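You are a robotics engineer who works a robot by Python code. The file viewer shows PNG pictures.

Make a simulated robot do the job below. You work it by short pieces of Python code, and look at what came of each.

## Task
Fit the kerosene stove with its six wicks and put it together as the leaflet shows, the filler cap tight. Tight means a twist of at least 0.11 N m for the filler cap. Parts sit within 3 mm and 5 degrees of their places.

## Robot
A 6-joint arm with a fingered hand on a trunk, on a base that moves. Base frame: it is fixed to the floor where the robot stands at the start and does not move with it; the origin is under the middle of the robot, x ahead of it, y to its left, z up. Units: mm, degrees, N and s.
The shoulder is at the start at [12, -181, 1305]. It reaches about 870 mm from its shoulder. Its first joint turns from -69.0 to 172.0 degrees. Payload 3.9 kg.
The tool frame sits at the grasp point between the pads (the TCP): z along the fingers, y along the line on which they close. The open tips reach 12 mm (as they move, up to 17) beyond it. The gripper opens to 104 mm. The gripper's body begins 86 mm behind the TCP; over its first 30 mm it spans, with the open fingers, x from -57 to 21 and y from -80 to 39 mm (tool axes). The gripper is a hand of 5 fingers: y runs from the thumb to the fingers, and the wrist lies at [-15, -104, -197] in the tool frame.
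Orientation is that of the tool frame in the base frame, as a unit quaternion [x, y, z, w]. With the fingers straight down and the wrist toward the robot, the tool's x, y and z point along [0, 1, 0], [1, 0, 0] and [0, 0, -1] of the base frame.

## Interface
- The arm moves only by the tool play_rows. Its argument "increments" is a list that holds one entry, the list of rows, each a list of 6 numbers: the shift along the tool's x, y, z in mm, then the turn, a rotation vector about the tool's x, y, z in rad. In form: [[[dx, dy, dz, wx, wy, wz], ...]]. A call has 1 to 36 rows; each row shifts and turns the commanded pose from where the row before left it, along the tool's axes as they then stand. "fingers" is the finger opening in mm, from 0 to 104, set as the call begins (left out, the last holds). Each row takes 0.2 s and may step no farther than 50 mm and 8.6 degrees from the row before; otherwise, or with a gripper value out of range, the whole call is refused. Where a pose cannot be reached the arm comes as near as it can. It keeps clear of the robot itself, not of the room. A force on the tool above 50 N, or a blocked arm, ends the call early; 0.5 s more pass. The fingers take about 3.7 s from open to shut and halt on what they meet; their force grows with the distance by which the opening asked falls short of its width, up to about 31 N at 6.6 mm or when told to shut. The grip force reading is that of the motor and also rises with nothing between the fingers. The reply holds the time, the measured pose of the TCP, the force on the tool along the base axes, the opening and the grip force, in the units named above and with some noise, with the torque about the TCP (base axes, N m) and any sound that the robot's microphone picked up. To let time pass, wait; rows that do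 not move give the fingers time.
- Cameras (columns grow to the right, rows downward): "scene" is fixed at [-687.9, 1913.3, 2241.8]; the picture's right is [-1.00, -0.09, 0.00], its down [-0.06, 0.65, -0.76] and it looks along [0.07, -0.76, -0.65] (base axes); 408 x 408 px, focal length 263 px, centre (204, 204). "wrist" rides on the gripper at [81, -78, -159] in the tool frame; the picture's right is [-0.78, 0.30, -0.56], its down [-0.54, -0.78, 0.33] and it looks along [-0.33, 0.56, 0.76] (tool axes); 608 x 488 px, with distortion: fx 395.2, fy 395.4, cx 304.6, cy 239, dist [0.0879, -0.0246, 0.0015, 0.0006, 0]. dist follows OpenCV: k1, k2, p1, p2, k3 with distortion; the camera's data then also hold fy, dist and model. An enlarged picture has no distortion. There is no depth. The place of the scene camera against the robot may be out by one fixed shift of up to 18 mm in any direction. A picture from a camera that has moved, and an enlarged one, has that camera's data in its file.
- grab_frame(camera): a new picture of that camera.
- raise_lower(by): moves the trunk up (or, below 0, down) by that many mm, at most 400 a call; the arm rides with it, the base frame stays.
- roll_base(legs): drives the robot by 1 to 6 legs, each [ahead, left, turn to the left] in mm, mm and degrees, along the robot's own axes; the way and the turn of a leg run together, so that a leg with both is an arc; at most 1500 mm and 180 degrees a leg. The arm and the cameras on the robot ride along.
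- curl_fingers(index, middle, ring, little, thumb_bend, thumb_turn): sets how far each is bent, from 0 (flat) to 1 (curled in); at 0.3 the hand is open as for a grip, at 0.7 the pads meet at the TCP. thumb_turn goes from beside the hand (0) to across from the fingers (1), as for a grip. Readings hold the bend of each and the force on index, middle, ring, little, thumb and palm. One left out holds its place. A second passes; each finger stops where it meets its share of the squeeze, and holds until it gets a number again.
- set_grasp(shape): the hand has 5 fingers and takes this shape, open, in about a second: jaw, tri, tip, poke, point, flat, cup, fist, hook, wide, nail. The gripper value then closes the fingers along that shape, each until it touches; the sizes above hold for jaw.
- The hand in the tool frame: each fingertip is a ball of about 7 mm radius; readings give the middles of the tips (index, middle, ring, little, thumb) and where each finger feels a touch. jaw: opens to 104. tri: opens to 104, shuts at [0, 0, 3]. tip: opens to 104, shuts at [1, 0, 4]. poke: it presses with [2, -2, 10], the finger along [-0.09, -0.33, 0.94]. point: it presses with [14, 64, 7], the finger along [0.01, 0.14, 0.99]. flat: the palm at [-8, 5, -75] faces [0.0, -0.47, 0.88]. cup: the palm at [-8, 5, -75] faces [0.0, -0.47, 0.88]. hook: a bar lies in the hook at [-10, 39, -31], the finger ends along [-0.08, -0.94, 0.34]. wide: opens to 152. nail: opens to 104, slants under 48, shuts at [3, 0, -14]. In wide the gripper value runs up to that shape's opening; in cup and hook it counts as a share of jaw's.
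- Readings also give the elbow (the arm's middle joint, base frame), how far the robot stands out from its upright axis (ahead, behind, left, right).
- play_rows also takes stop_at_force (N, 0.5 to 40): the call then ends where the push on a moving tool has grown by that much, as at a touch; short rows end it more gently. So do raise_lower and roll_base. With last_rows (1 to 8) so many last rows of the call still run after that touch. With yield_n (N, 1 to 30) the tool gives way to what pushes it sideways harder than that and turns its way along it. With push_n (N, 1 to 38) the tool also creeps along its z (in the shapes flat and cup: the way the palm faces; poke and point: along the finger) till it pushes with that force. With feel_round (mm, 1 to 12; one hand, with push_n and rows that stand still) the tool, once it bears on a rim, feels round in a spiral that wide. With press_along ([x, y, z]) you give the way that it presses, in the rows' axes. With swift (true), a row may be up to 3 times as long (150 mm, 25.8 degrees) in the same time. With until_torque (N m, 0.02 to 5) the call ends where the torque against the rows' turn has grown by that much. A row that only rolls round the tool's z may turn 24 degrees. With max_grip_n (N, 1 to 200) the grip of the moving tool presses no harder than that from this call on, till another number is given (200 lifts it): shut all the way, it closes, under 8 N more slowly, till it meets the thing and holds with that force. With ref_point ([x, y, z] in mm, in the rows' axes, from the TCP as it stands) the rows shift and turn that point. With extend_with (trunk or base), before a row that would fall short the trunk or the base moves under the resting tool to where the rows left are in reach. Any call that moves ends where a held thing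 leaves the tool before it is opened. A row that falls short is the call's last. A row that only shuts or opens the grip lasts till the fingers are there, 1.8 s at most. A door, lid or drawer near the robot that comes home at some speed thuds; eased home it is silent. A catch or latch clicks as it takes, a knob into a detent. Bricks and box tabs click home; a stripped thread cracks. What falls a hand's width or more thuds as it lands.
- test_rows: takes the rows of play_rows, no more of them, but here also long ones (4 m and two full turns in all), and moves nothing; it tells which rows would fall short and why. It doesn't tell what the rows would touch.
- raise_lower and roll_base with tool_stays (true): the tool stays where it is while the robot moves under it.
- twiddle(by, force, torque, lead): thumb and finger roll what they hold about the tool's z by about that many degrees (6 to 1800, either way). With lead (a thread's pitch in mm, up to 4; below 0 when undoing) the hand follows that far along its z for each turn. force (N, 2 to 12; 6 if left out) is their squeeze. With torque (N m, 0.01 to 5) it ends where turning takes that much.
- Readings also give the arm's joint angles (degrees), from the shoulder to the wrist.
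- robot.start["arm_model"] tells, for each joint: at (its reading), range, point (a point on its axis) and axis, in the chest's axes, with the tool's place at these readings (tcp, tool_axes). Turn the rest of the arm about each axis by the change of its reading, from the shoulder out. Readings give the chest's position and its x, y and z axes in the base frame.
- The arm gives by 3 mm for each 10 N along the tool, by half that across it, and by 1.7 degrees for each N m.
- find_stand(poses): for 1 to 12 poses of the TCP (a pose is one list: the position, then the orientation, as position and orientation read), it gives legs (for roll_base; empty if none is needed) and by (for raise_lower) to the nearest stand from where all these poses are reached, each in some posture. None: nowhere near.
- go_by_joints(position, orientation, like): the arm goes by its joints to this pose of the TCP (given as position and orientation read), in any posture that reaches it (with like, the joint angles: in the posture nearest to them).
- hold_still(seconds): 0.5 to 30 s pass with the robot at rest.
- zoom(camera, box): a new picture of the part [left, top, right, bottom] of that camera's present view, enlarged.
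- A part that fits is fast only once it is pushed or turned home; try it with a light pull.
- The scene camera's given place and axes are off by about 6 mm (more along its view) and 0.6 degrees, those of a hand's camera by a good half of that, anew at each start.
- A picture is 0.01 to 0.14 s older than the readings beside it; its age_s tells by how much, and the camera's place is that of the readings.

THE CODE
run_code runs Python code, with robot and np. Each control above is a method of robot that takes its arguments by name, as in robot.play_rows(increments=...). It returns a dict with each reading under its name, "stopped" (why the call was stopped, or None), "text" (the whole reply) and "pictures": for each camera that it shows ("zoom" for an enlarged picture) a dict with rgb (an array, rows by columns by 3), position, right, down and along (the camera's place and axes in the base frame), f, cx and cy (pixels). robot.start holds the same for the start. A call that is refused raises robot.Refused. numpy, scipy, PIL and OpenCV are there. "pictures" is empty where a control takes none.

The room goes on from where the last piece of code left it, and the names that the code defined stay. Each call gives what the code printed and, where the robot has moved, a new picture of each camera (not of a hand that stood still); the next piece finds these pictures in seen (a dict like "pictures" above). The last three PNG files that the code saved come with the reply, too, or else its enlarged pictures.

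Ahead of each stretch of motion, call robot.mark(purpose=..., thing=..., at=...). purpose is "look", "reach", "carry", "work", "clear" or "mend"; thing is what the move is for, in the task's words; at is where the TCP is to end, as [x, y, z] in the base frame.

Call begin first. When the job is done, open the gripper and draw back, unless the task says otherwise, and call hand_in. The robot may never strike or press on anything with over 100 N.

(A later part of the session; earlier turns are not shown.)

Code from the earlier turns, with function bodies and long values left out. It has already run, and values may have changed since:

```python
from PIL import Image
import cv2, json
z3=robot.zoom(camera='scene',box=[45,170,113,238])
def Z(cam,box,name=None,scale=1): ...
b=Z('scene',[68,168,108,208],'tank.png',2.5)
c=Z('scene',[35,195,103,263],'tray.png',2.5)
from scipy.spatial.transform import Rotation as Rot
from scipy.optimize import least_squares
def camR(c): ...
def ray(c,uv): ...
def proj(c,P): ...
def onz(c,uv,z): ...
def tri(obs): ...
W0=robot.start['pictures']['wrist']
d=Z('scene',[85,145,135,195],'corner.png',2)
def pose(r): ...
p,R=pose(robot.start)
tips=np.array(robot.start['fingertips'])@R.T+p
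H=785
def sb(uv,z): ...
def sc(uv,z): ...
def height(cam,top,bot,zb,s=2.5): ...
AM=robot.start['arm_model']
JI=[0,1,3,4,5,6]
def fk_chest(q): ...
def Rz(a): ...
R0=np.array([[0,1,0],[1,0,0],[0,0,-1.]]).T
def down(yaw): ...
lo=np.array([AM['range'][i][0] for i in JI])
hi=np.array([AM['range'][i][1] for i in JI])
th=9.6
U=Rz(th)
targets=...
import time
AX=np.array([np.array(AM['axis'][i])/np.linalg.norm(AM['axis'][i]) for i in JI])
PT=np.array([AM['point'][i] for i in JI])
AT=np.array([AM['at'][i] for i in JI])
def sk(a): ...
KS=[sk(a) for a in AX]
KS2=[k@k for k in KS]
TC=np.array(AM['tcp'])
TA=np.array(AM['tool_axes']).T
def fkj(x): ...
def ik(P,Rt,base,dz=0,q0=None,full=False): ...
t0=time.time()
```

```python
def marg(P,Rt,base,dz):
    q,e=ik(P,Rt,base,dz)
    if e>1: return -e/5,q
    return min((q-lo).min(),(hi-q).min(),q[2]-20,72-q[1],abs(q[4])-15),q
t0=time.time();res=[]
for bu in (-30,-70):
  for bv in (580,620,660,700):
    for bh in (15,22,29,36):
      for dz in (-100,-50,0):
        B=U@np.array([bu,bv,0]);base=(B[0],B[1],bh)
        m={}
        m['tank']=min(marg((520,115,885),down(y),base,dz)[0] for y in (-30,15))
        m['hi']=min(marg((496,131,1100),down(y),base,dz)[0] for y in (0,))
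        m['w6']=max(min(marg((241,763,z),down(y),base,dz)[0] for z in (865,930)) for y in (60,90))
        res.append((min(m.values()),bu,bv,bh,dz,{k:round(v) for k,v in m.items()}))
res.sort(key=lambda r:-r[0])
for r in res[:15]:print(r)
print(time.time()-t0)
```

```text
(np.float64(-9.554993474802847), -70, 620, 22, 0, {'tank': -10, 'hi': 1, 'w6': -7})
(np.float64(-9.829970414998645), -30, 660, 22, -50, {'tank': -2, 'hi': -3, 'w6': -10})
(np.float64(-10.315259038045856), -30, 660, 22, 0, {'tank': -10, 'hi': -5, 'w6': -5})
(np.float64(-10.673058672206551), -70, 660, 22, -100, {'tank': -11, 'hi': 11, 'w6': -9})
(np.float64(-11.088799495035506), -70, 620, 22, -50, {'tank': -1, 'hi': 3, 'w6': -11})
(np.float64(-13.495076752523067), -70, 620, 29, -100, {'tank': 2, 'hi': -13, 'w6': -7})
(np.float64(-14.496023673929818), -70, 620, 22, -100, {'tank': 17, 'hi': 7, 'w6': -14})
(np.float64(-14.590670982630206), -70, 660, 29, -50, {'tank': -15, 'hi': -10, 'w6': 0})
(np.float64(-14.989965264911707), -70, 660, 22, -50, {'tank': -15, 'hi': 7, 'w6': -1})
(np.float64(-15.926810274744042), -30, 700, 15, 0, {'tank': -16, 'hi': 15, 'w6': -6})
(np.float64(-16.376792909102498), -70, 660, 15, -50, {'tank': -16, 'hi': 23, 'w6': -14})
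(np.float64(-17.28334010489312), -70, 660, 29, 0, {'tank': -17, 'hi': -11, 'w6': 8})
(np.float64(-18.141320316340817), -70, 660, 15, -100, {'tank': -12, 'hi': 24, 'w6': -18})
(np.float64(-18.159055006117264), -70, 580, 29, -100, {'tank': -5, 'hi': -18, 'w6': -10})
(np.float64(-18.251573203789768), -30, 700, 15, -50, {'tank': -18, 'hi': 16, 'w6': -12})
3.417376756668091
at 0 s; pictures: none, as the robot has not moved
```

```python
def tilt(yaw,ty=0,tx=0): return down(yaw)@Rot.from_euler('y',ty,degrees=True).as_matrix()@Rot.from_euler('x',tx,degrees=True).as_matrix()
T2=dict(tankfar=(530,105,885),tankhi=(496,131,1110),neck=(394,98,860),cap=(528,365,797),outer=(532,482,870),inner=(385,507,860),w1=(281,554,865),w4=(257,679,865),w6=(241,763,865),w6hi=(241,763,920),disc=(456,705,810))
for bu,bv,bh,dz in [(-30,660,22,-80),(-30,680,20,-100),(-50,640,25,-100),(-40,540,12,-50)]:
    B=U@np.array([bu,bv,0]);base=(B[0],B[1],bh)
    print('base',bu,bv,np.round(base),dz)
    for k,P in T2.items():
        s=' '.join(f"{y}:{marg(P,down(y),base,dz)[0]:.0f}" for y in range(-60,151,15))
        print('  ',k,s,ik(P,down(0),base,dz)[0].round())
    for ty in (-20,20):
      for k in ('tankfar','w6hi'):
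        print('  tilt',ty,k,' '.join(f"{y}:{marg(T2[k],tilt(y,ty),base,dz)[0]:.0f}" for y in range(-60,151,15)))
```

```text
cap -60:33 -45:39 -30:45 -15:41 0:37 15:34 30:32 45:31 60:27 75:-3 90:-10 105:-16 120:-19 135:-17 150:-16 [ 17.  35.  78.  23. -61.  17.]
   outer -60:21 -45:26 -30:30 -15:34 0:37 15:39 30:39 45:36 60:31 75:24 90:18 105:-3 120:-9 135:-9 150:-11 [ 26.  21.  87.   8. -78.  20.]
   inner -60:9 -45:15 -30:20 -15:23 0:25 15:23 30:23 45:26 60:28 75:28 90:24 105:12 120:0 135:-11 150:-21 [  3.  16. 119.   0. -88.  26.]
   w1 -60:1 -45:0 -30:2 -15:5 0:11 15:8 30:6 45:6 60:8 75:12 90:17 105:19 120:6 135:-8 150:-21 [ -6. -11. 133. -21. -90.  11.]
   w4 -60:-37 -45:-43 -30:-48 -15:-51 0:-44 15:-31 30:-17 45:-4 60:6 75:6 90:1 105:-5 120:-13 135:-21 150:-31 [ -1. -23. 125. -56. -71.  -8.]
   w6 -60:-56 -45:-63 -30:-68 -15:-73 0:-78 15:-82 30:-93 45:-43 60:-28 75:-16 90:-6 105:-6 120:-13 135:-20 150:-28 [ -13.  -23.  111. -102.  -32.   -1.]
   w6hi -60:-62 -45:-70 -30:-73 -15:-73 0:-51 15:-37 30:-34 45:-58 60:-34 75:-21 90:-13 105:-15 120:-23 135:-30 150:-37 [ -37.  -23.  141. -164.   51.  106.]
   disc -60:6 -45:5 -30:6 -15:7 0:9 15:12 30:16 45:20 60:23 75:26 90:24 105:19 120:16 135:-3 150:-7 [ 24. -14.  80. -29. -70.  25.]
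  tilt -20 tankfar -60:-5 -45:8 -30:25 -15:20 0:15 15:11 30:9 45:8 60:-14 75:-27 90:-37 105:-38 120:-36 135:-29 150:-30
  tilt -20 w6hi -60:-41 -45:-49 -30:-59 -15:-67 0:-70 15:-73 30:-49 45:-31 60:-21 75:-131 90:-39 105:-22 120:-13 135:-18 150:-25
  tilt 20 tankfar -60:12 -45:9 -30:8 -15:-1 0:-17 15:-30 30:-41 45:-43 60:-42 75:-42 90:-41 105:-40 120:-39 135:-37 150:-31
  tilt 20 w6hi -60:-65 -45:-70 -30:-46 -15:-33 0:-30 15:-52 30:-27 45:-11 60:-1 75:-7 90:-14 105:-20 120:-28 135:-35 150:-42
base -30 680 [-143.  665.   20.] -100
   tankfar -60:14 -45:22 -30:19 -15:17 0:-1 15:-13 30:-19 45:-29 60:-40 75:-39 90:-39 105:-38 120:-37 135:-28 150:-30 [ 62.  54.  16.  44. -57. -38.]
   tankhi -60:15 -45:14 -30:8 -15:-35 0:-41 15:-49 30:-3 45:-13 60:-16 75:-19 90:-23 105:-25 120:-28 135:-35 150:-32 [-17. 113.  62. 122. -49.  -8.]
   neck -60:-12 -45:-25 -30:-36 -15:-36 0:-22 15:-10 30:-13 45:1 60:-12 75:-21 90:-22 105:-22 120:-21 135:-20 150:-16 [-16.  75.  81.  76. -38.   9.]
   cap -60:33 -45:38 -30:43 -15:41 0:37 15:34 30:32 45:32 60:21 75:-6 90:-12 105:-18 120:-19 135:-18 150:-17 [ 20.  35.  77.  25. -63.  14.]
   outer -60:20 -45:25 -30:29 -15:32 0:35 15:36 30:36 45:34 60:28 75:22 90:15 105:-5 120:-10 135:-9 150:-12 [ 29.  21.  86.   9. -80.  17.]
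   inner -60:8 -45:13 -30:17 -15:20 0:24 15:22 30:23 45:26 60:27 75:28 90:20 105:8 120:-3 135:-15 150:-25 [  5.  18. 120.   4. -91.  25.]
   w1 -60:2 -45:2 -30:4 -15:8 0:9 15:6 30:4 45:5 60:8 75:12 90:17 105:17 120:4 135:-10 150:-23 [ -3.  -7. 135. -17. -95.  10.]
   w4 -60:-38 -45:-45 -30:-51 -15:-56 0:-44 15:-29 30:-15 45:-1 60:7 75:2 90:-2 105:-8 120:-15 135:-24 150:-34 [  2. -23. 127. -56. -75. -13.]
   w6 -60:-59 -45:-66 -30:-71 -15:-74 0:-78 15:-51 30:-113 45:-42 60:-26 75:-14 90:-6 105:-11 120:-18 135:-26 150:-33 [-27. -23. 114. -83.  -7. -32.]
   w6hi -60:-64 -45:-72 -30:-73 -15:-71 0:-57 15:-33 30:-32 45:-53 60:-32 75:-20 90:-15 105:-21 120:-27 135:-33 150:-40 [ -39.  -23.  144. -164.   60.   99.]
   disc -60:5 -45:5 -30:5 -15:7 0:9 15:12 30:16 45:20 60:24 75:26 90:21 105:16 120:13 135:-2 150:-6 [ 25. -14.  82. -27. -73.  22.]
  tilt -20 tankfar -60:-8 -45:-0 -30:18 -15:22 0:18 15:14 30:14 45:-7 60:-19 75:-28 90:-38 105:-39 120:-39 135:-38 150:-37
  tilt -20 w6hi -60:-41 -45:-50 -30:-61 -15:-69 0:-70 15:-78 30:-59 45:-29 60:-23 75:-136 90:-36 105:-22 120:-16 135:-22 150:-27
  tilt 20 tankfar -60:15 -45:12 -30:13 -15:-11 0:-22 15:-30 30:-33 45:-31 60:-36 75:-43 90:-44 105:-42 120:-40 135:-38 150:-33
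  tilt 20 w6hi -60:-52 -45:-76 -30:-47 -15:-34 0:-31 15:-47 30:-24 45:-9 60:-6 75:-12 90:-17 105:-24 120:-31 135:-39 150:-47
base -50 640 [-156.  623.   25.] -100
   tankfar -60:21 -45:16 -30:12 -15:9 0:9 15:-0 30:-16 45:-26 60:-34 75:-36 90:-28 105:-38 120:-37 135:-32 150:-29 [ 27.  63.  49.  61. -58. -13.]
   tankhi -60:10 -45:-27 -30:-0 -15:-3 0:-1 15:-5 30:-45 45:-8 60:-29 75:-18 90:-25 105:-31 120:-34 135:-36 150:-33 [ 22.  88.  72.  78. -74.   6.]
   neck -60:-28 -45:-40 -30:-51 -15:-63 0:-52 15:-28 30:-16 45:-19 60:-2 75:-9 90:-17 105:-17 120:-16 135:-17 150:-12 [-21.  73. 100.  75. -41.  19.]
   cap -60:30 -45:36 -30:41 -15:39 0:35 15:32 30:29 45:29 60:30 75:-0 90:-9 105:-15 120:-18 135:-17 150:-15 [ 17.  37.  80.  23. -63.  21.]
   outer -60:19 -45:23 -30:28 -15:31 0:34 15:37 30:37 45:35 60:31 75:24 90:17 105:-3 120:-9 135:-9 150:-12 [ 28.  22.  87.   8. -81.  22.]
   inner -60:6 -45:11 -30:16 -15:19 0:23 15:23 30:23 45:25 60:26 75:26 90:24 105:13 120:1 135:-11 150:-21 [  6.  17. 119.   0. -92.  28.]
   w1 -60:3 -45:2 -30:3 -15:6 0:11 15:8 30:6 45:6 60:8 75:12 90:16 105:19 120:7 135:-7 150:-20 [ -2. -11. 133. -23. -94.  12.]
   w4 -60:-31 -45:-37 -30:-41 -15:-43 0:-38 15:-28 30:-16 45:-3 60:7 75:4 90:0 105:-5 120:-12 135:-20 150:-29 [  3. -23. 122. -56. -76.  -2.]
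   w6 -60:-49 -45:-56 -30:-63 -15:-70 0:-79 15:-92 30:-59 45:-38 60:-24 75:-12 90:-2 105:-6 120:-13 135:-20 150:-27 [   0.  -23.  111. -102.  -50.    6.]
   w6hi -60:-52 -45:-62 -30:-71 -15:-77 0:-77 15:-67 30:-113 45:-46 60:-29 75:-16 90:-9 105:-15 120:-21 135:-28 150:-34 [ -22.  -23.  114. -136.  -16.   29.]
   disc -60:8 -45:7 -30:8 -15:9 0:11 15:14 30:17 45:21 60:25 75:28 90:24 105:19 120:13 135:-4 150:-8 [ 28. -12.  78. -28. -73.  28.]
  tilt -20 tankfar -60:-2 -45:14 -30:23 -15:17 0:10 15:5 30:4 45:7 60:-10 75:-22 90:-27 105:-33 120:-33 135:-30 150:-30
  tilt -20 w6hi -60:-36 -45:-41 -30:-50 -15:-61 0:-70 15:-74 30:-79 45:-41 60:-41 75:-75 90:-34 105:-18 120:-11 135:-17 150:-23
  tilt 20 tankfar -60:7 -45:2 -30:-2 -15:7 0:-15 15:-30 30:-42 45:-42 60:-41 75:-41 90:-41 105:-40 120:-39 135:-37 150:-30
  tilt 20 w6hi -60:-67 -45:-68 -30:-76 -15:-34 0:-38 15:-44 30:-23 45:-8 60:-2 75:-7 90:-12 105:-19 120:-26 135:-33 150:-39
base -40 540 [-129.  526.   12.] -50
   tankfar -60:33 -45:40 -30:41 -15:38 0:35 15:33 30:23 45:-4 60:-12 75:-16 90:-24 105:-25 120:-24 135:-23 150:-22 [ 33.  37.  64.  34. -64.  -4.]
   tankhi -60:6 -45:8 -30:11 -15:15 0:19 15:20 30:17 45:11 60:5 75:-1 90:-9 105:-15 120:-21 135:-19 150:-21 [ 44.  46.  89.  39. -96.   8.]
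   neck -60:26 -45:31 -30:23 -15:16 0:10 15:6 30:7 45:11 60:16 75:21 90:11 105:-1 120:-5 135:-5 150:-5 [-13.  62.  99.  45. -47.  27.]
   cap -60:18 -45:21 -30:23 -15:25 0:28 15:31 30:34 45:37 60:24 75:-2 90:-7 105:-11 120:-16 135:-19 150:-20 [ 30.   5.  66.  -3. -60.  12.]
   outer -60:9 -45:9 -30:10 -15:12 0:14 15:17 30:21 45:24 60:26 75:25 90:-2 105:-7 120:-11 135:-16 150:-16 [ 36.  -9.  68. -17. -69.  16.]
   inner -60:-10 -45:-12 -30:-11 -15:-8 0:-2 15:3 30:8 45:13 60:18 75:16 90:10 105:4 120:-3 135:-8 150:-12 [ 12. -23. 100. -30. -75.   7.]
   w1 -60:-47 -45:-51 -30:-55 -15:-57 0:-52 15:-40 30:-27 45:-15 60:-4 75:3 90:2 105:-5 120:-12 135:-20 150:-26 [ -1. -23. 117. -55. -66. -13.]
   w4 -60:-73 -45:-76 -30:-79 -15:-83 0:-90 15:-94 30:-100 45:-107 60:-59 75:-44 90:-34 105:-27 120:-23 135:-22 150:-25 [  -9.  -23.  103. -100.  -40.   -7.]
   w6 -60:-86 -45:-88 -30:-89 -15:-92 0:-99 15:-109 30:-111 45:-106 60:-134 75:-91 90:-66 105:-55 120:-47 135:-43 150:-41 [ -13.  -23.   97. -110.  -38.    0.]
   w6hi -60:-90 -45:-91 -30:-91 -15:-92 0:-81 15:-74 30:-75 45:-83 60:-105 75:-139 90:-78 105:-63 120:-54 135:-50 150:-48 [ -43.  -23.  125. -164.   34.   71.]
   disc -60:-36 -45:-31 -30:-24 -15:-24 0:-22 15:-18 30:-12 45:-5 60:1 75:4 90:-2 105:-8 120:-13 135:-17 150:-21 [ 36. -23.  44. -49. -55.  43.]
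  tilt -20 tankfar -60:-0 -45:18 -30:32 -15:42 0:42 15:38 30:34 45:31 60:30 75:-0 90:-12 105:-19 120:-24 135:-24 150:-23
  tilt -20 w6hi -60:-75 -45:-81 -30:-87 -15:-89 0:-89 15:-87 30:-86 45:-77 60:-72 75:-78 90:-86 105:-149 120:-86 135:-63 150:-52
  tilt 20 tankfar -60:41 -45:36 -30:32 -15:30 0:28 15:-5 30:-16 45:-25 60:-31 75:-30 90:-28 105:-27 120:-24 135:-26 150:-24
  tilt 20 w6hi -60:-84 -45:-89 -30:-81 -15:-66 0:-53 15:-62 30:-96 45:-98 60:-62 75:-48 90:-40 105:-35 120:-33 135:-34 150:-36
at 0 s; pictures: none, as the robot has not moved
```

```python
from scipy.spatial.transform import Slerp
from scipy.ndimage import gaussian_filter1d
last=robot.start
LOG=[]
def show(r,extra=()):
    p,R=pose(r); E=Rot.from_matrix(R@R0.T).as_euler('ZYX',degrees=True)
    print('t',r['t'],'p',p,'ypr',E,'F',r['force'],'T',r['torque'],'gap',r['finger_gap'],'grip',r['grasp_force'],'ff',r.get('finger forces'),'stop',r['stopped'])
    for k in extra: print('   ',k,r.get(k))
    known=set(robot.start.keys())
    ex={k:v for k,v in r.items() if k not in known}
    if ex: print('   ',ex)
def do(r,extra=(),quiet=False):
    global last
    last=r; LOG.append(r)
    if not quiet: show(r,extra)
    return r
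def plan(wps,v=40,w=7.5,blend=25,start=None,ease=True):
    p,R=start if start is not None else pose(last)
    Ps=[p];Rs=[R]
    for P,Rr in wps:
        Ps.append(np.array(P,float));Rs.append(Rs[-1] if Rr is None else Rr)
    L=[max(np.linalg.norm(Ps[i+1]-Ps[i])/v,np.degrees(Rot.from_matrix(Rs[i].T@Rs[i+1]).magnitude())/w,1e-3) for i in range(len(wps))]
    S=np.r_[0,np.cumsum(L)]; sl=Slerp(S,Rot.from_matrix(np.array(Rs))); Ps=np.array(Ps)
    lin=lambda s:np.array([np.interp(s,S,Ps[:,k]) for k in range(3)])
    def pos(s):
        for i in range(1,len(S)-1):
            h=min(blend/v,L[i-1]/2,L[i]/2)
            if h>0 and abs(s-S[i])<h:
                t=(s-S[i]+h)/(2*h); return (1-t)**2*lin(S[i]-h)+2*t*(1-t)*Ps[i]+t*t*lin(S[i]+h)
        return lin(s)
    n=1
    while True:
        k=np.arange(n); wt=np.minimum(1,np.minimum((k+1)/2.2,(n-k)/3.2)) if ease else np.ones(n)
        if wt.sum()>=S[-1]-1e-9: break
        n+=1
    ss=np.minimum(np.cumsum(wt)/wt.sum()*S[-1],S[-1])
    rows=[];pp,RR=p,R
    for s in ss:
        P=pos(s);Rn=sl(s).as_matrix()
        rows.append([float(x) for x in np.r_[RR.T@(P-pp),Rot.from_matrix(RR.T@Rn).as_rotvec()]]);pp,RR=P,Rn
    return rows
def test(rows):
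    return robot.test_rows(increments=[rows[:36]])['text']
def go(wps,v=40,w=7.5,blend=25,still=0,ease=True,quiet=False,**kw):
    rows=plan(wps,v,w,blend,ease=ease)+[[0.]*6]*still
    while rows:
        r=do(robot.play_rows(increments=[rows[:36]],**kw),quiet=quiet); rows=rows[36:]
        if r['stopped']: break
    return r
def leg_to(x,y,h):
    x0,y0,h0=last['robot x, y, heading']; dh=h-h0
    dd=Rz(-(h0+dh/2))@np.array([x-x0,y-y0,0])/np.sinc(np.radians(dh/2)/np.pi)
    return [float(dd[0]),float(dd[1]),float(dh)]
BA=U@np.array([-60,520,0]);print(BA,leg_to(BA[0],BA[1],12))
robot.mark(purpose='reach',thing='filler cap',at=[528,365,800])
rows=plan([((390,-245,1085),down(0))]);print(test(rows))
go([((390,-245,1085),down(0))])
V0=last['pictures']['wrist']
r=do(robot.roll_base(legs=[leg_to(BA[0],BA[1],12)]),['robot x, y, heading','joint angles'])
print(r['text'])
```

```text
[-145.88  502.71    0.  ] [-91.07727355383184, 514.759435071546, 12.1]
would fall short: row 5, 6 (row 5: joint 5 at its end (1 is at the shoulder); short by 18.0 mm and 0.0 degrees; another posture of the arm reaches the last pose; with extend_with the robot looks for a place from which the rows are in reach)
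fingertips at the last pose, as now bent (base frame): [[449.0, -237.0, 1083.0], [450.0, -254.0, 1082.0], [450.0, -271.0, 1086.0], [448.0, -286.0, 1105.0], [332.0, -243.0, 1084.0]]
t 2.1 p [ 389.  -250.2 1058.8] ypr [-0.   -0.41  0.24] F [-0.3, 0.0, 0.1] T [-0.02, -0.01, 0.02] gap 103.9 grip 0.0 ff [0.0, 0.0, 0.0, 0.0, 0.1, 0.0] stop None
    {'out of reach, approached as far as the arm can': 'row 5 (row 5: joint 5 at its end (1 is at the shoulder); short by 16.0 mm and 0.0 degrees)', "joints allow a turn about the tool's z of": [0.0, -90.0]}
Traceback (most recent call last):
  File "code9", line 58, in <module>
    V0=last['pictures']['wrist']
       ~~~~~~~~~~~~~~~~^^^^^^^^^
KeyError: 'wrist'
at 2 s; pictures: scene, wrist
```

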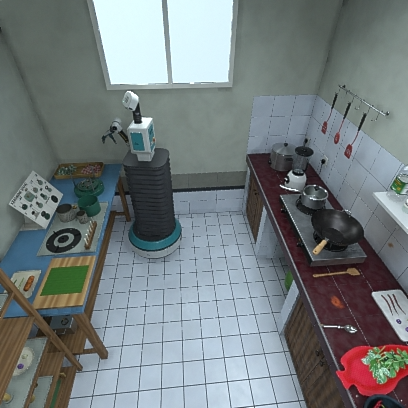

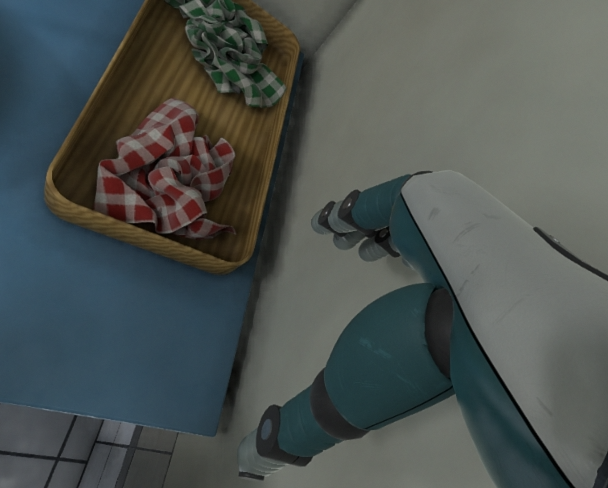

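```python
V0=seen['wrist']
print(tri([(W0,(263,416)),(V0,(217,436))]))
print(last['elbow'],last['joint angles'])
r=do(robot.roll_base(legs=[leg_to(BA[0],BA[1],12)]),['robot x, y, heading','joint angles'])
print(r['text'])
```

```text
(array([ 364.39, -356.04,  755.  ]), [0.21, 0.21])
[114.4, -245.4, 996.7] [13.2, 10.9, 0.0, 141.0, 11.0, -115.5, 9.4]
t 5.7 p [ 289.9  336.2 1056. ] ypr [12.34 -0.36  0.29] F [0.8, -0.9, -0.3] T [0.04, 0.0, -0.01] gap 103.9 grip 0.0 ff [0.1, 0.1, 0.0, 0.1, 0.0, 0.1] stop None
    robot x, y, heading [-145.7, 496.6, 12.3]
    joint angles [13.1, 11.1, 0.0, 141.0, 11.2, -115.3, 9.6]
t: 5.7
position: [289.9, 336.2, 1056.0]
orientation: [0.627, 0.779, 0.004, 0.0]
force: [0.8, -0.9, -0.3]
torque: [0.04, 0.0, -0.01]
finger_gap: 103.9
grasp_force: 0.0
shape: jaw
bend: [0.3, 0.3, 0.3, 0.3, 0.3, 0.97]
finger forces: [0.1, 0.1, 0.0, 0.1, 0.0, 0.1]
fingertips: [[6.1, 58.2, 3.0], [-10.5, 59.2, 4.6], [-28.6, 59.2, 0.6], [-42.9, 57.5, -18.4], [0.1, -59.1, 2.1]]
joint angles: [13.1, 11.1, 0.0, 141.0, 11.2, -115.3, 9.6]
elbow: [17.0, 285.2, 991.8]
trunk travel left (down, up): [-407.0, 50.0]
robot x, y, heading: [-145.7, 496.6, 12.3]
stands out: [465.0, 299.0, 295.0, 315.0]
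chest position: [-171.0, 489.1, 1303.2]
chest axes: [[0.9767, 0.2144, -0.008], [-0.2144, 0.9767, 0.0034], [0.0085, -0.0016, 1.0]]
at 6 s; pictures: scene, wrist
```

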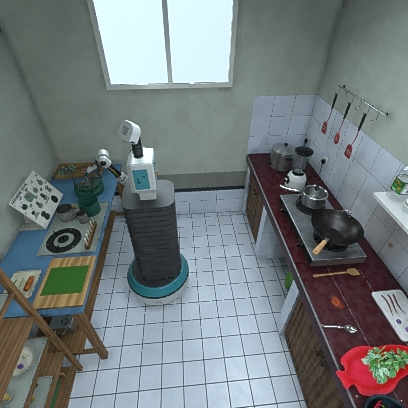

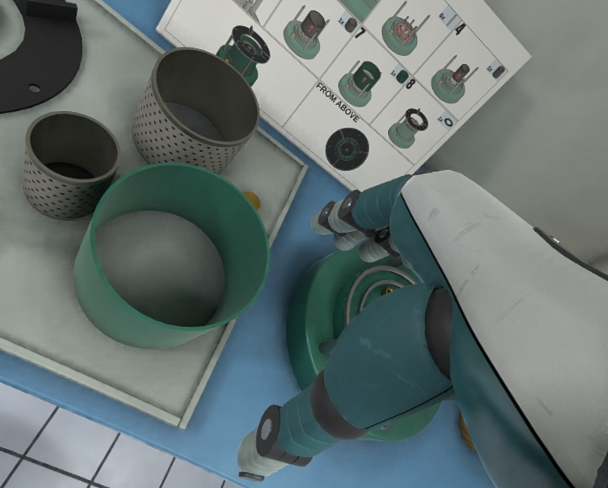

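```python
za=Z('wrist',[270,0,420,120],'l1.png',1.8)
print({a:b for a,b in za.items() if a!='rgb'},za['rgb'].shape)
zb=Z('wrist',[370,0,520,120],'l2.png',1.8)
zc=Z('wrist',[310,60,460,180],'l3.png',1.8)
V1=seen['wrist']
print({a:b for a,b in V1.items() if a!='rgb'})
print(tri([(V1,(308,166)),(c,(386/2.5,143/2.5))]), tri([(V1,(185,427)),(z3['pictures']['zoom'],(380,190))]))
```

```text
{'position': array([ 195.5,  398.5, 1214.3]), 'right': array([ 0.45, -0.7 ,  0.55]), 'down': array([-0.64, -0.69, -0.34]), 'along': array([ 0.62, -0.2 , -0.76]), 'f': 1621.8, 'cx': 140.9, 'cy': 962.1, 'age_s': 0.037} (486, 608, 3)
{'position': array([ 195.5,  398.5, 1214.3]), 'right': array([ 0.45, -0.7 ,  0.55]), 'down': array([-0.64, -0.69, -0.34]), 'along': array([ 0.62, -0.2 , -0.76]), 'f': 395.2, 'cx': 304.6, 'cy': 239.0, 'fy': 395.4, 'dist': array([ 0.09, -0.02,  0.  ,  0.  ,  0.  ]), 'model': 'radial', 'age_s': 0.037}
(array([651.8 , 348.09, 796.73]), [6.41, 6.41]) (array([267.39, 280.32, 805.19]), [1.24, 1.24])
at 6 s; pictures: l1.png, l2.png, l3.png
```

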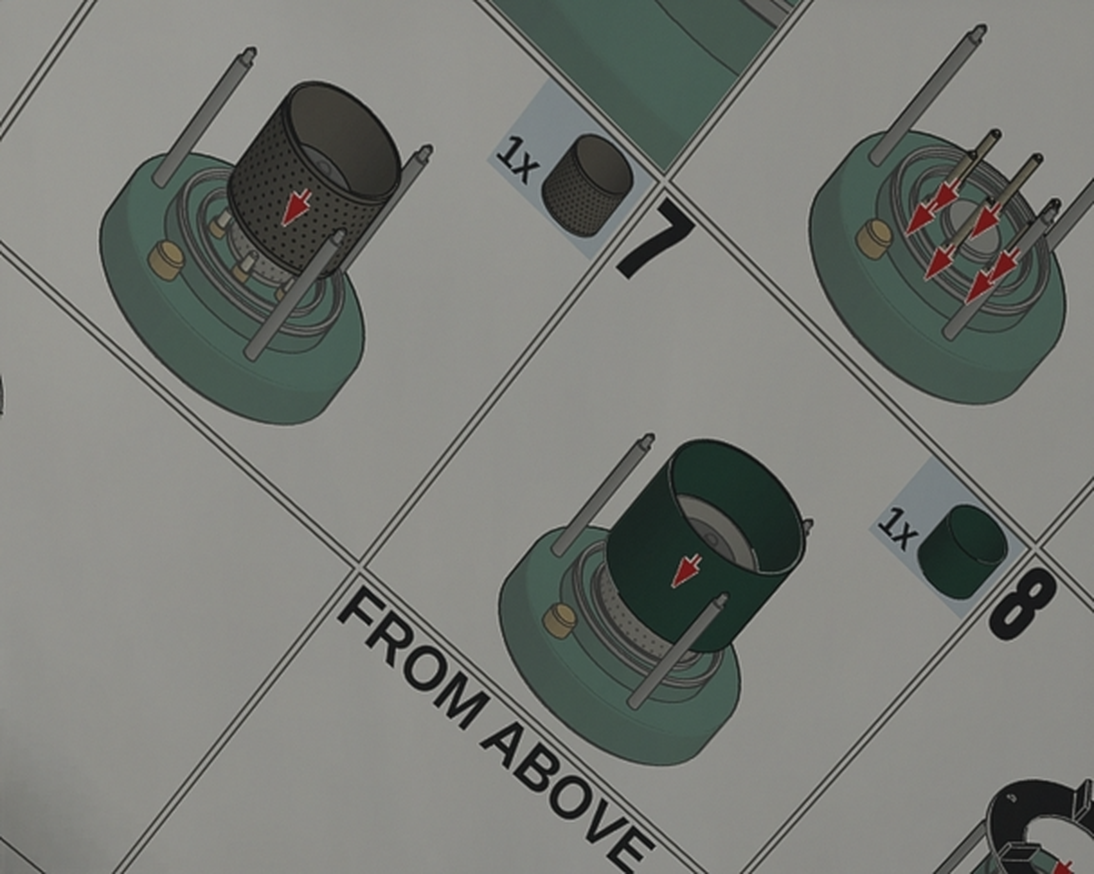

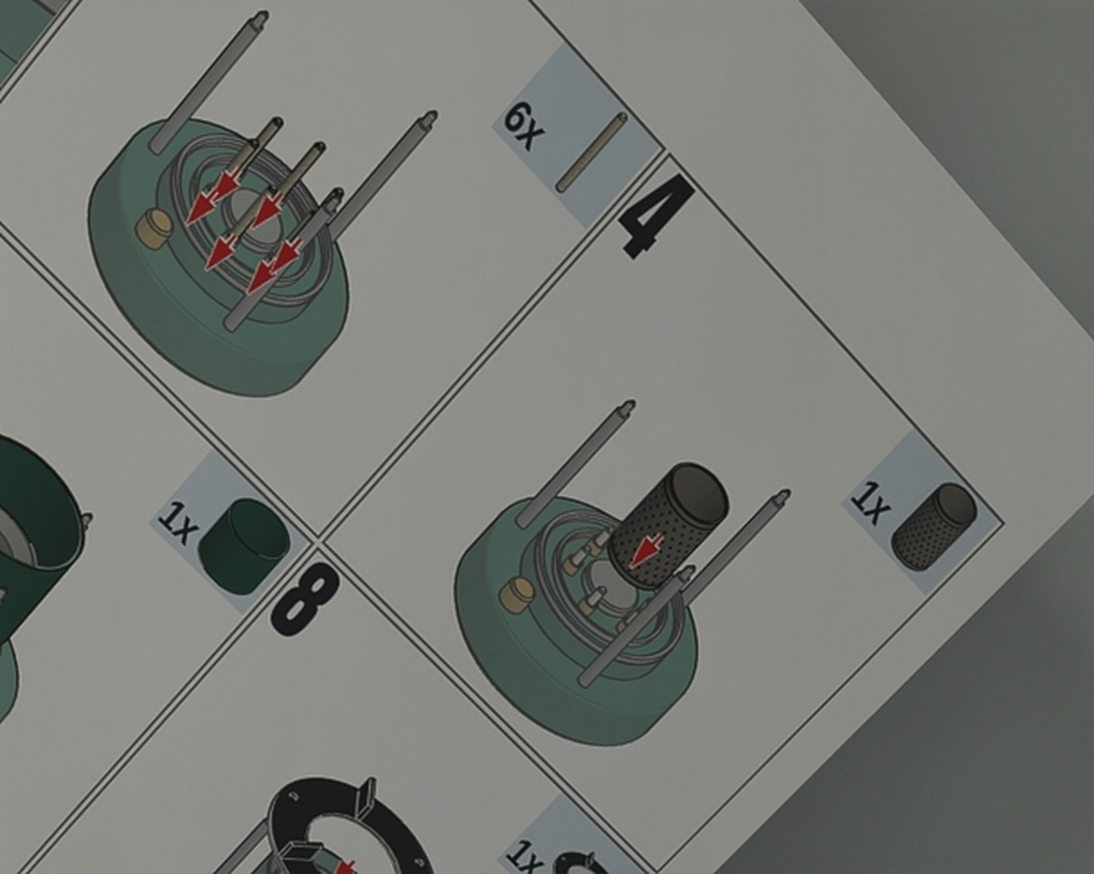

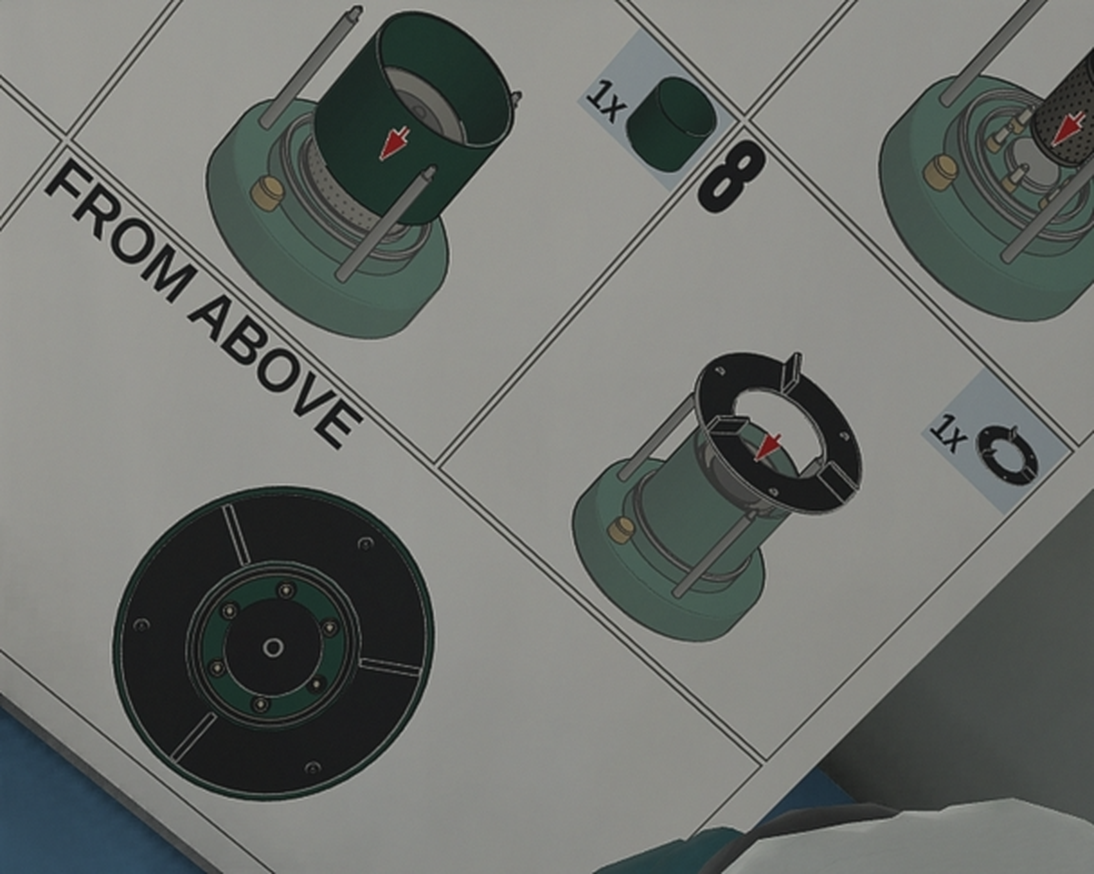

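```python
VIEWS={}
def snap(name,S=3,tiles=None):
    "undistorted stitched wrist view, S times enlarged"
    f=395.2*S; Wd,Hh=608*S,488*S; cx,cy=304.6*S,239.*S
    acc=np.zeros((Hh,Wd,3),'f4');wt=np.zeros((Hh,Wd),'f4');ps=[];Rs=[];tp=[];tR=[]
    n=S
    for i in range(n):
        for j in range(n):
            if tiles is not None and (i,j) not in tiles: continue
            l=max(0,608*i/n-8);r_=min(608,608*(i+1)/n+8);t=max(0,488*j/n-8);b_=min(488,488*(j+1)/n+8)
            rr=robot.zoom(camera='wrist',box=[int(l),int(t),int(r_),int(b_)]);z=rr['pictures']['zoom']
            k=f/z['f'];M=np.array([[k,0,cx-k*z['cx']],[0,k,cy-k*z['cy']]])
            acc+=cv2.warpAffine(z['rgb'].astype('f4'),M,(Wd,Hh),flags=cv2.INTER_LINEAR)
            wt+=cv2.warpAffine(np.ones(z['rgb'].shape[:2],'f4'),M,(Wd,Hh),flags=cv2.INTER_LINEAR)
            ps.append(z['position']);Rs.append(camR(z))
            if 'position' in rr: tp.append(rr['position']);tR.append(pose(rr)[1])
    Rm=Rot.from_matrix(np.array(Rs)).mean().as_matrix()
    v=dict(rgb=(acc/np.maximum(wt,1e-3)[...,None]).clip(0,255).astype('u1'),position=np.mean(ps,0),right=Rm[:,0],down=Rm[:,1],along=Rm[:,2],f=f,cx=cx,cy=cy,sd=np.std(ps,0))
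    if tp: v['p']=np.mean(tp,0);v['R']=Rot.from_matrix(np.array(tR)).mean().as_matrix()
    else: v['p'],v['R']=pose(last)
    VIEWS[name]=v; return v
def crop(v,box,name,scale=None,gamma=.7,marks=None,grid=None):
    l,t,r_,b_=[int(x) for x in box]; scale=scale or max(1,min(1100/(r_-l),1000/(b_-t)))
    M=np.array([[scale,0,-l*scale],[0,scale,-t*scale]],float)
    im=cv2.warpAffine(v['rgb'],M,(int((r_-l)*scale),int((b_-t)*scale)),flags=cv2.INTER_CUBIC)
    im=(255*(im/255.)**gamma).astype('u1')
    if marks is not None:
        for uv in proj(v,marks):
            x,y=(uv-[l,t])*scale
            if -5<x<3000 and -5<y<3000: cv2.circle(im,(int(round(x)),int(round(y))),1,(255,0,0),-1)
    if name: Image.fromarray(im).save(name); print(name,'origin',(l,t),'scale',round(scale,3))
    return im
vA=snap('A')
do(robot.set_grasp(shape='tip'),['fingertips','bend'])
vB=snap('B'); print(vB['sd'],vB['p'],vB['R'].T@(vB['position']-vB['p']))
crop(vB,(0,0,1824,1464),'B.png',0.75)
print(robot.grab_frame(camera='wrist').keys())
```

```text
t 6.6 p [ 289.9  337.9 1057.6] ypr [12.34 -0.43  0.2 ] F [0.4, 0.9, -0.1] T [0.0, 0.0, -0.01] gap 103.5 grip 0.0 ff [0.1, 0.1, 0.1, 0.0, 0.1, 0.0] stop None
    fingertips [[-0.2, 57.9, 3.3], [-9.3, -3.9, -42.7], [-24.6, -7.3, -49.7], [-36.2, -9.3, -56.1], [0.1, -59.1, 2.1]]
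    bend [0.3, 0.9, 0.92, 0.92, 0.3, 0.97]
[0. 0. 0.] [ 289.9  337.9 1057.6] [  81.66  -79.04 -157.71]
B.png origin (0, 0) scale 0.75
dict_keys(['stopped', 'text', 'taken', 'pictures'])
at 7 s; pictures: scene, wrist, B.png
```

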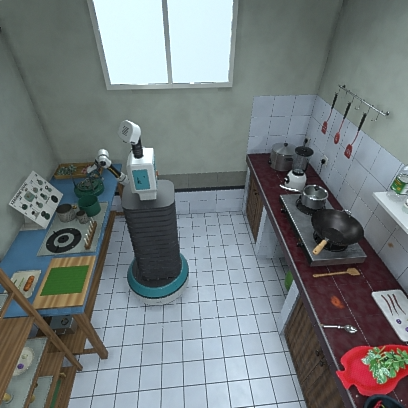

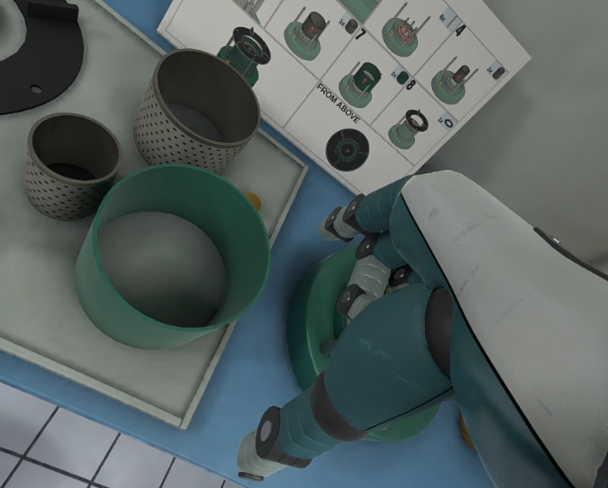

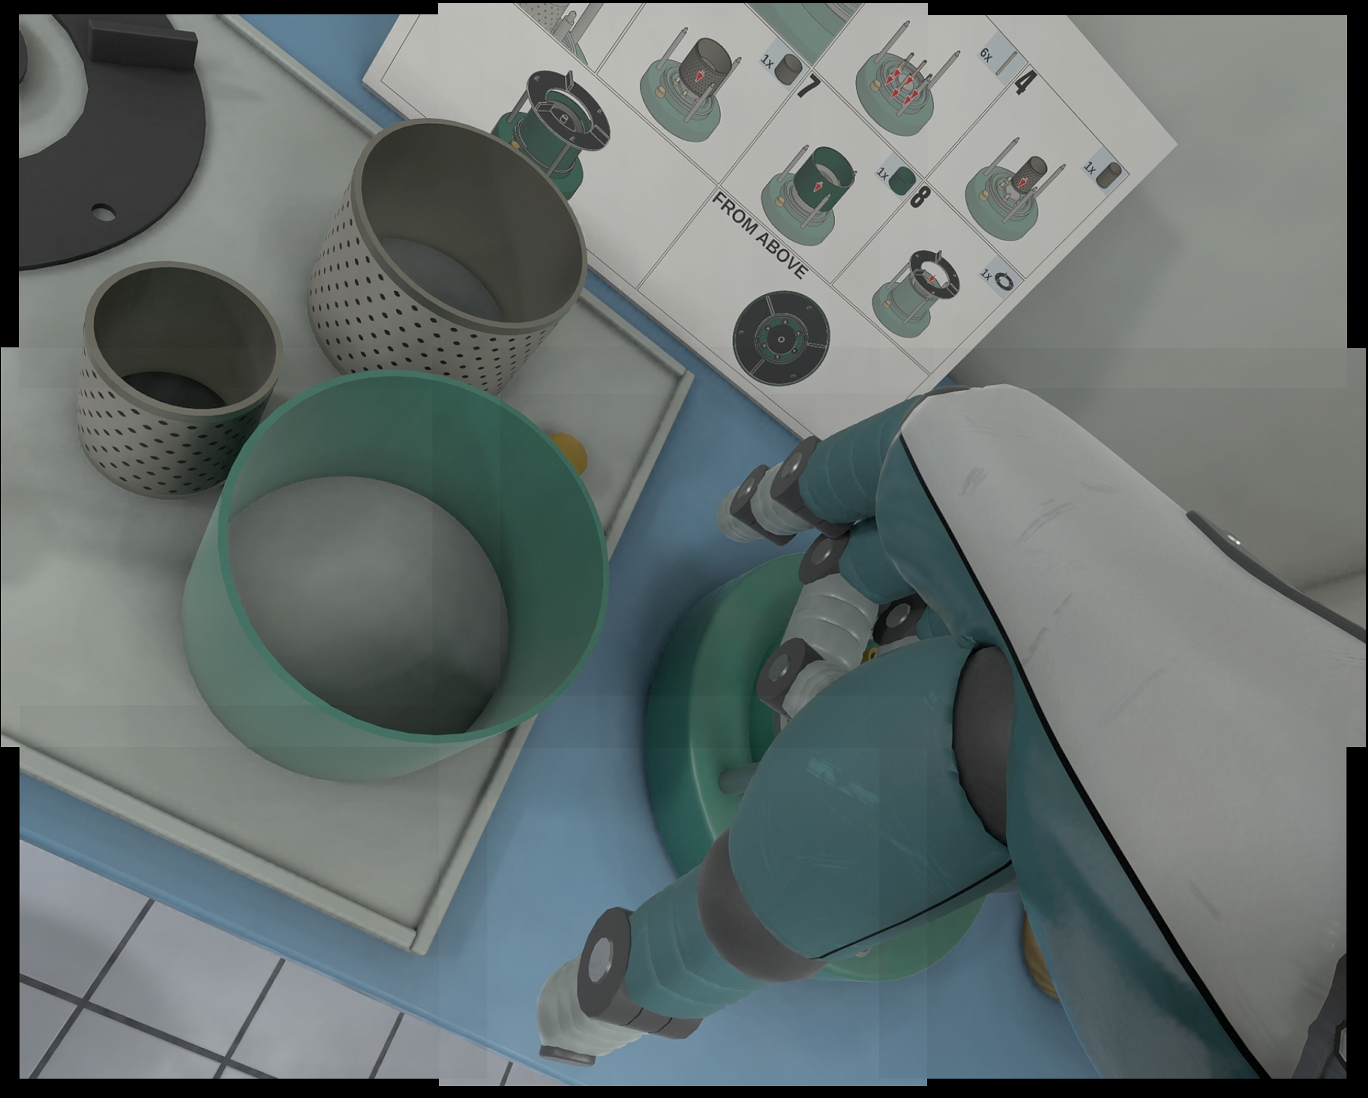

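```python
def gochk(wps,**kw):
    rows=plan(wps,kw.get('v',40),kw.get('w',7.5),kw.get('blend',25))
    t=test(rows)
    if 'would fall short' in t and not 'no row would fall short' in t.lower():
        print('NOT MOVED:',t); raise RuntimeError('short')
    return go(wps,**kw)
print(test(plan([((500,355,950),down(38))])))
robot.mark(purpose='reach',thing='filler cap',at=[528,365,797])
gochk([((500,355,950),down(38))],fingers=50)
vC=snap('C');crop(vC,(0,0,1824,1464),'C.png',0.75)
for v in (vA,vB,vC): print(v['R'].T@(v['position']-v['p']),Rot.from_matrix(v['R'].T@camR(v)).as_rotvec(degrees=True))
```

```text
every row is in reach
fingertips at the last pose, as now bent (base frame): [[545.0, 390.0, 947.0], [502.0, 345.0, 993.0], [509.0, 330.0, 1000.0], [514.0, 320.0, 1006.0], [453.0, 318.0, 948.0]]
t 8.8 p [499.2 356.  947.8] ypr [37.79 -0.1   0.31] F [0.0, 0.0, 0.2] T [-0.01, 0.03, 0.03] gap 51.5 grip 0.0 ff [0.0, 0.0, 0.1, 0.1, 0.0, 0.1] stop None
    {"joints allow a turn about the tool's z of": [140.0, -60.0]}
C.png origin (0, 0) scale 0.75
[  81.83  -77.92 -158.38] [-38.56  38.53 143.6 ]
[  81.66  -79.04 -157.71] [-38.52  38.51 143.64]
[  81.31  -78.16 -159.11] [-38.67  38.2  143.56]
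at 9 s; pictures: scene, wrist, C.png
```

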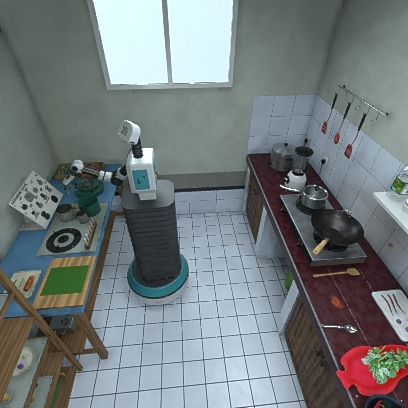

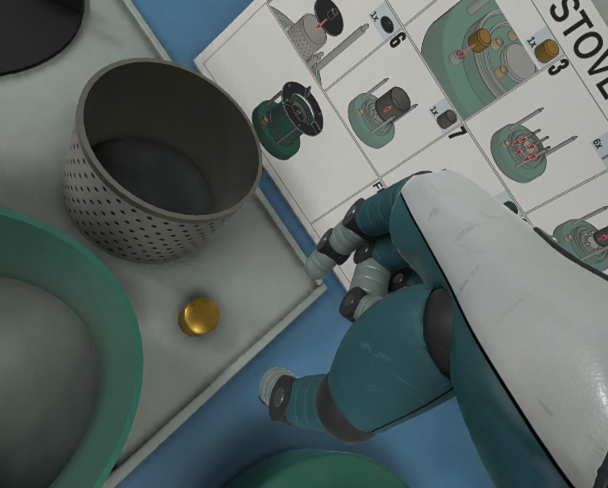

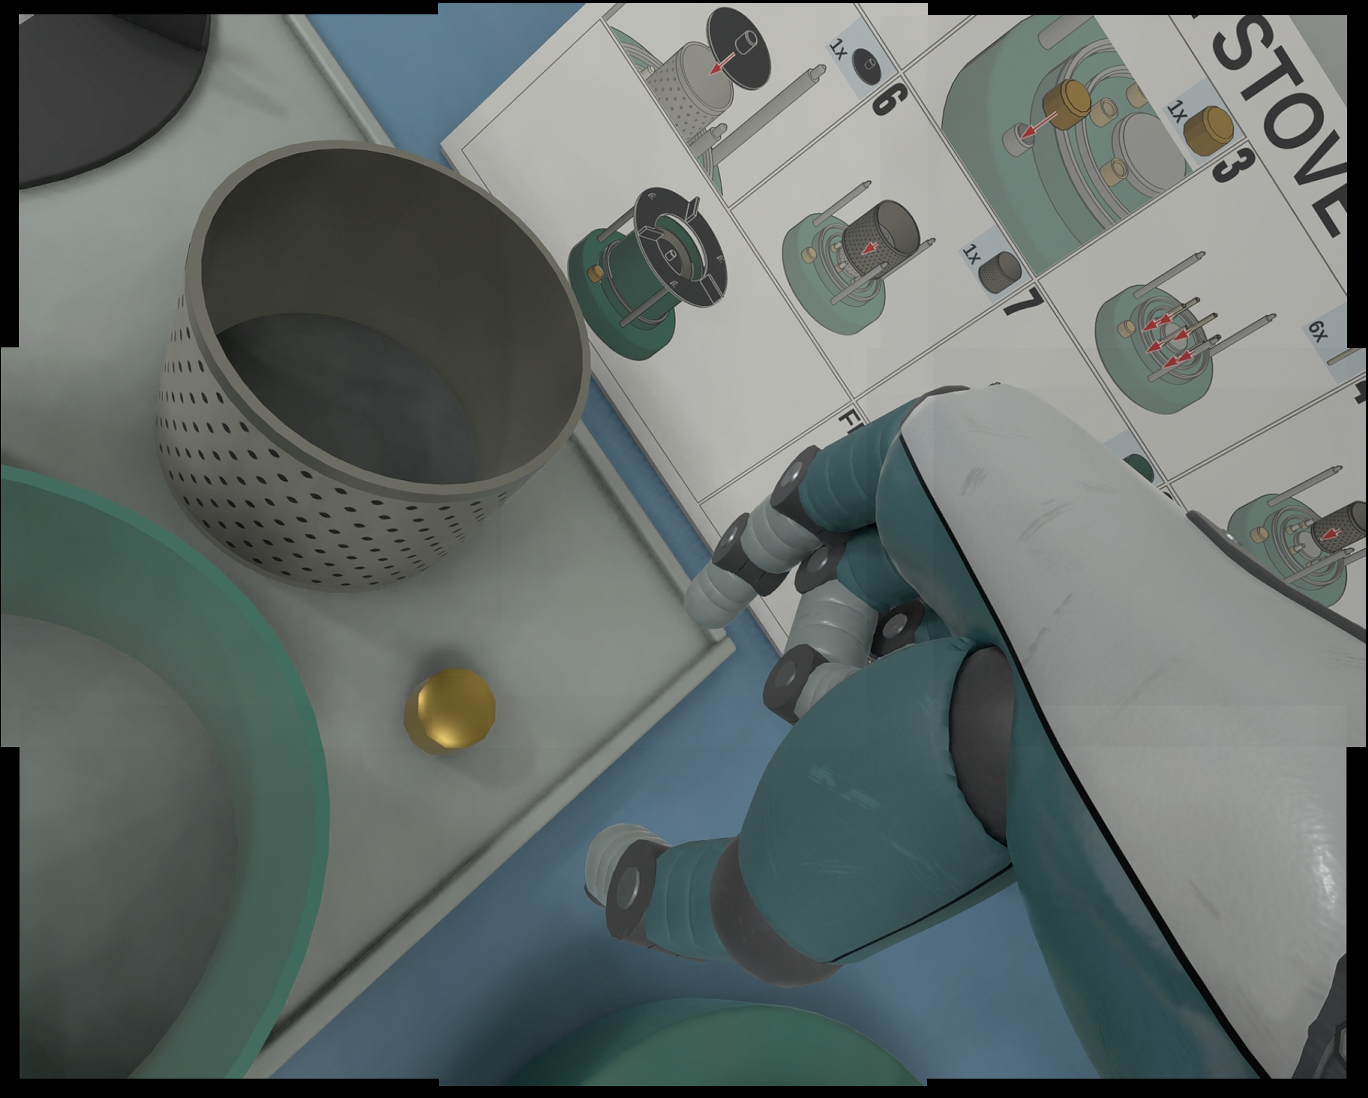

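```python
def circ(C,r,n=72,a0=0,a1=360):
    a=np.radians(np.linspace(a0,a1,n,endpoint=(a1-a0)<360)); return np.array(C,float)+r*np.c_[np.cos(a),np.sin(a),0*a]
def fitcirc(obs,x0,fix={}):
    "obs: list of (view, uv points). x=(cx,cy,z,r)"
    free=[i for i in range(4) if i not in fix]
    def full(y):
        x=np.array(x0,float);x[free]=y
        for k,vv in fix.items():x[k]=vv
        return x
    def res(y):
        x=full(y);o=[]
        for v,uvs in obs:
            for uv in uvs: o.append(np.linalg.norm(onz(v,uv,x[2])[:2]-x[:2])-x[3])
        return o
    s=least_squares(res,np.array(x0,float)[free],loss='soft_l1',f_scale=.5);return full(s.x),float(np.sqrt(np.mean(np.square(s.fun))))
k=1/.75
print('tray corner',tri([(vB,(694*k,375*k)),(vC,(736*k,648*k))]))
print('leaf corner',tri([(vB,(363*k,79*k)),(vC,(441*k,145*k))]))
print('outer top',fitcirc([(vB,k*np.array([(430,118),(353,190),(587,262),(510,328),(390,272),(540,170)])),(vC,k*np.array([(340,140),(185,270),(590,365),(450,494),(260,418),(520,220)]))],(530,480,880,60)))
print('case top',fitcirc([(vB,k*np.array([(400,370),(218,520),(609,575),(440,742),(280,678),(550,437)])),(vC,k*np.array([(2,464),(200,563),(330,810),(262,1045)]))],(380,390,895,75)))
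crop(vC,(500,850,720,1050),'c1.png');crop(vB,(690,540,820,670),'c2.png')
sift=cv2.SIFT_create(6000,contrastThreshold=.02)
def feats(v):
    if 'kp' not in v:
        g=cv2.cvtColor(v['rgb'],cv2.COLOR_RGB2GRAY);kp,de=sift.detectAndCompute(g,None);v['kp']=np.array([q.pt for q in kp]);v['de']=de
    return v['kp'],v['de']
def match(v1,v2,tol=4):
    k1,d1=feats(v1);k2,d2=feats(v2);out=[]
    for m,n in cv2.BFMatcher().knnMatch(d1,d2,k=2):
        if m.distance<.75*n.distance and np.linalg.norm(k1[m.queryIdx]-k2[m.trainIdx])>15:
            P,e=tri([(v1,k1[m.queryIdx]),(v2,k2[m.trainIdx])])
            if e[0]<tol and 700<P[2]<1150 and min(np.linalg.norm(P-v1['position']),np.linalg.norm(P-v2['position']))>120: out.append((k1[m.queryIdx],k2[m.trainIdx],P,e[0]))
    return out
mm=match(vB,vC);print(len(mm),np.median([m[3] for m in mm]))
```

```text
tray corner (array([664.58, 346.71, 776.43]), [0.01, 0.01])
leaf corner (array([633.04, 625.69, 777.87]), [0.29, 0.29])
outer top (array([523.14, 491.09, 875.85,  60.83]), 0.9557963673591248)
case top (array([368.57, 395.37, 887.9 ,  78.78]), 0.49460151147855136)
c1.png origin (500, 850) scale 5.0
c2.png origin (690, 540) scale 7.692
198 1.01
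at 9 s; pictures: c1.png, c2.png
```

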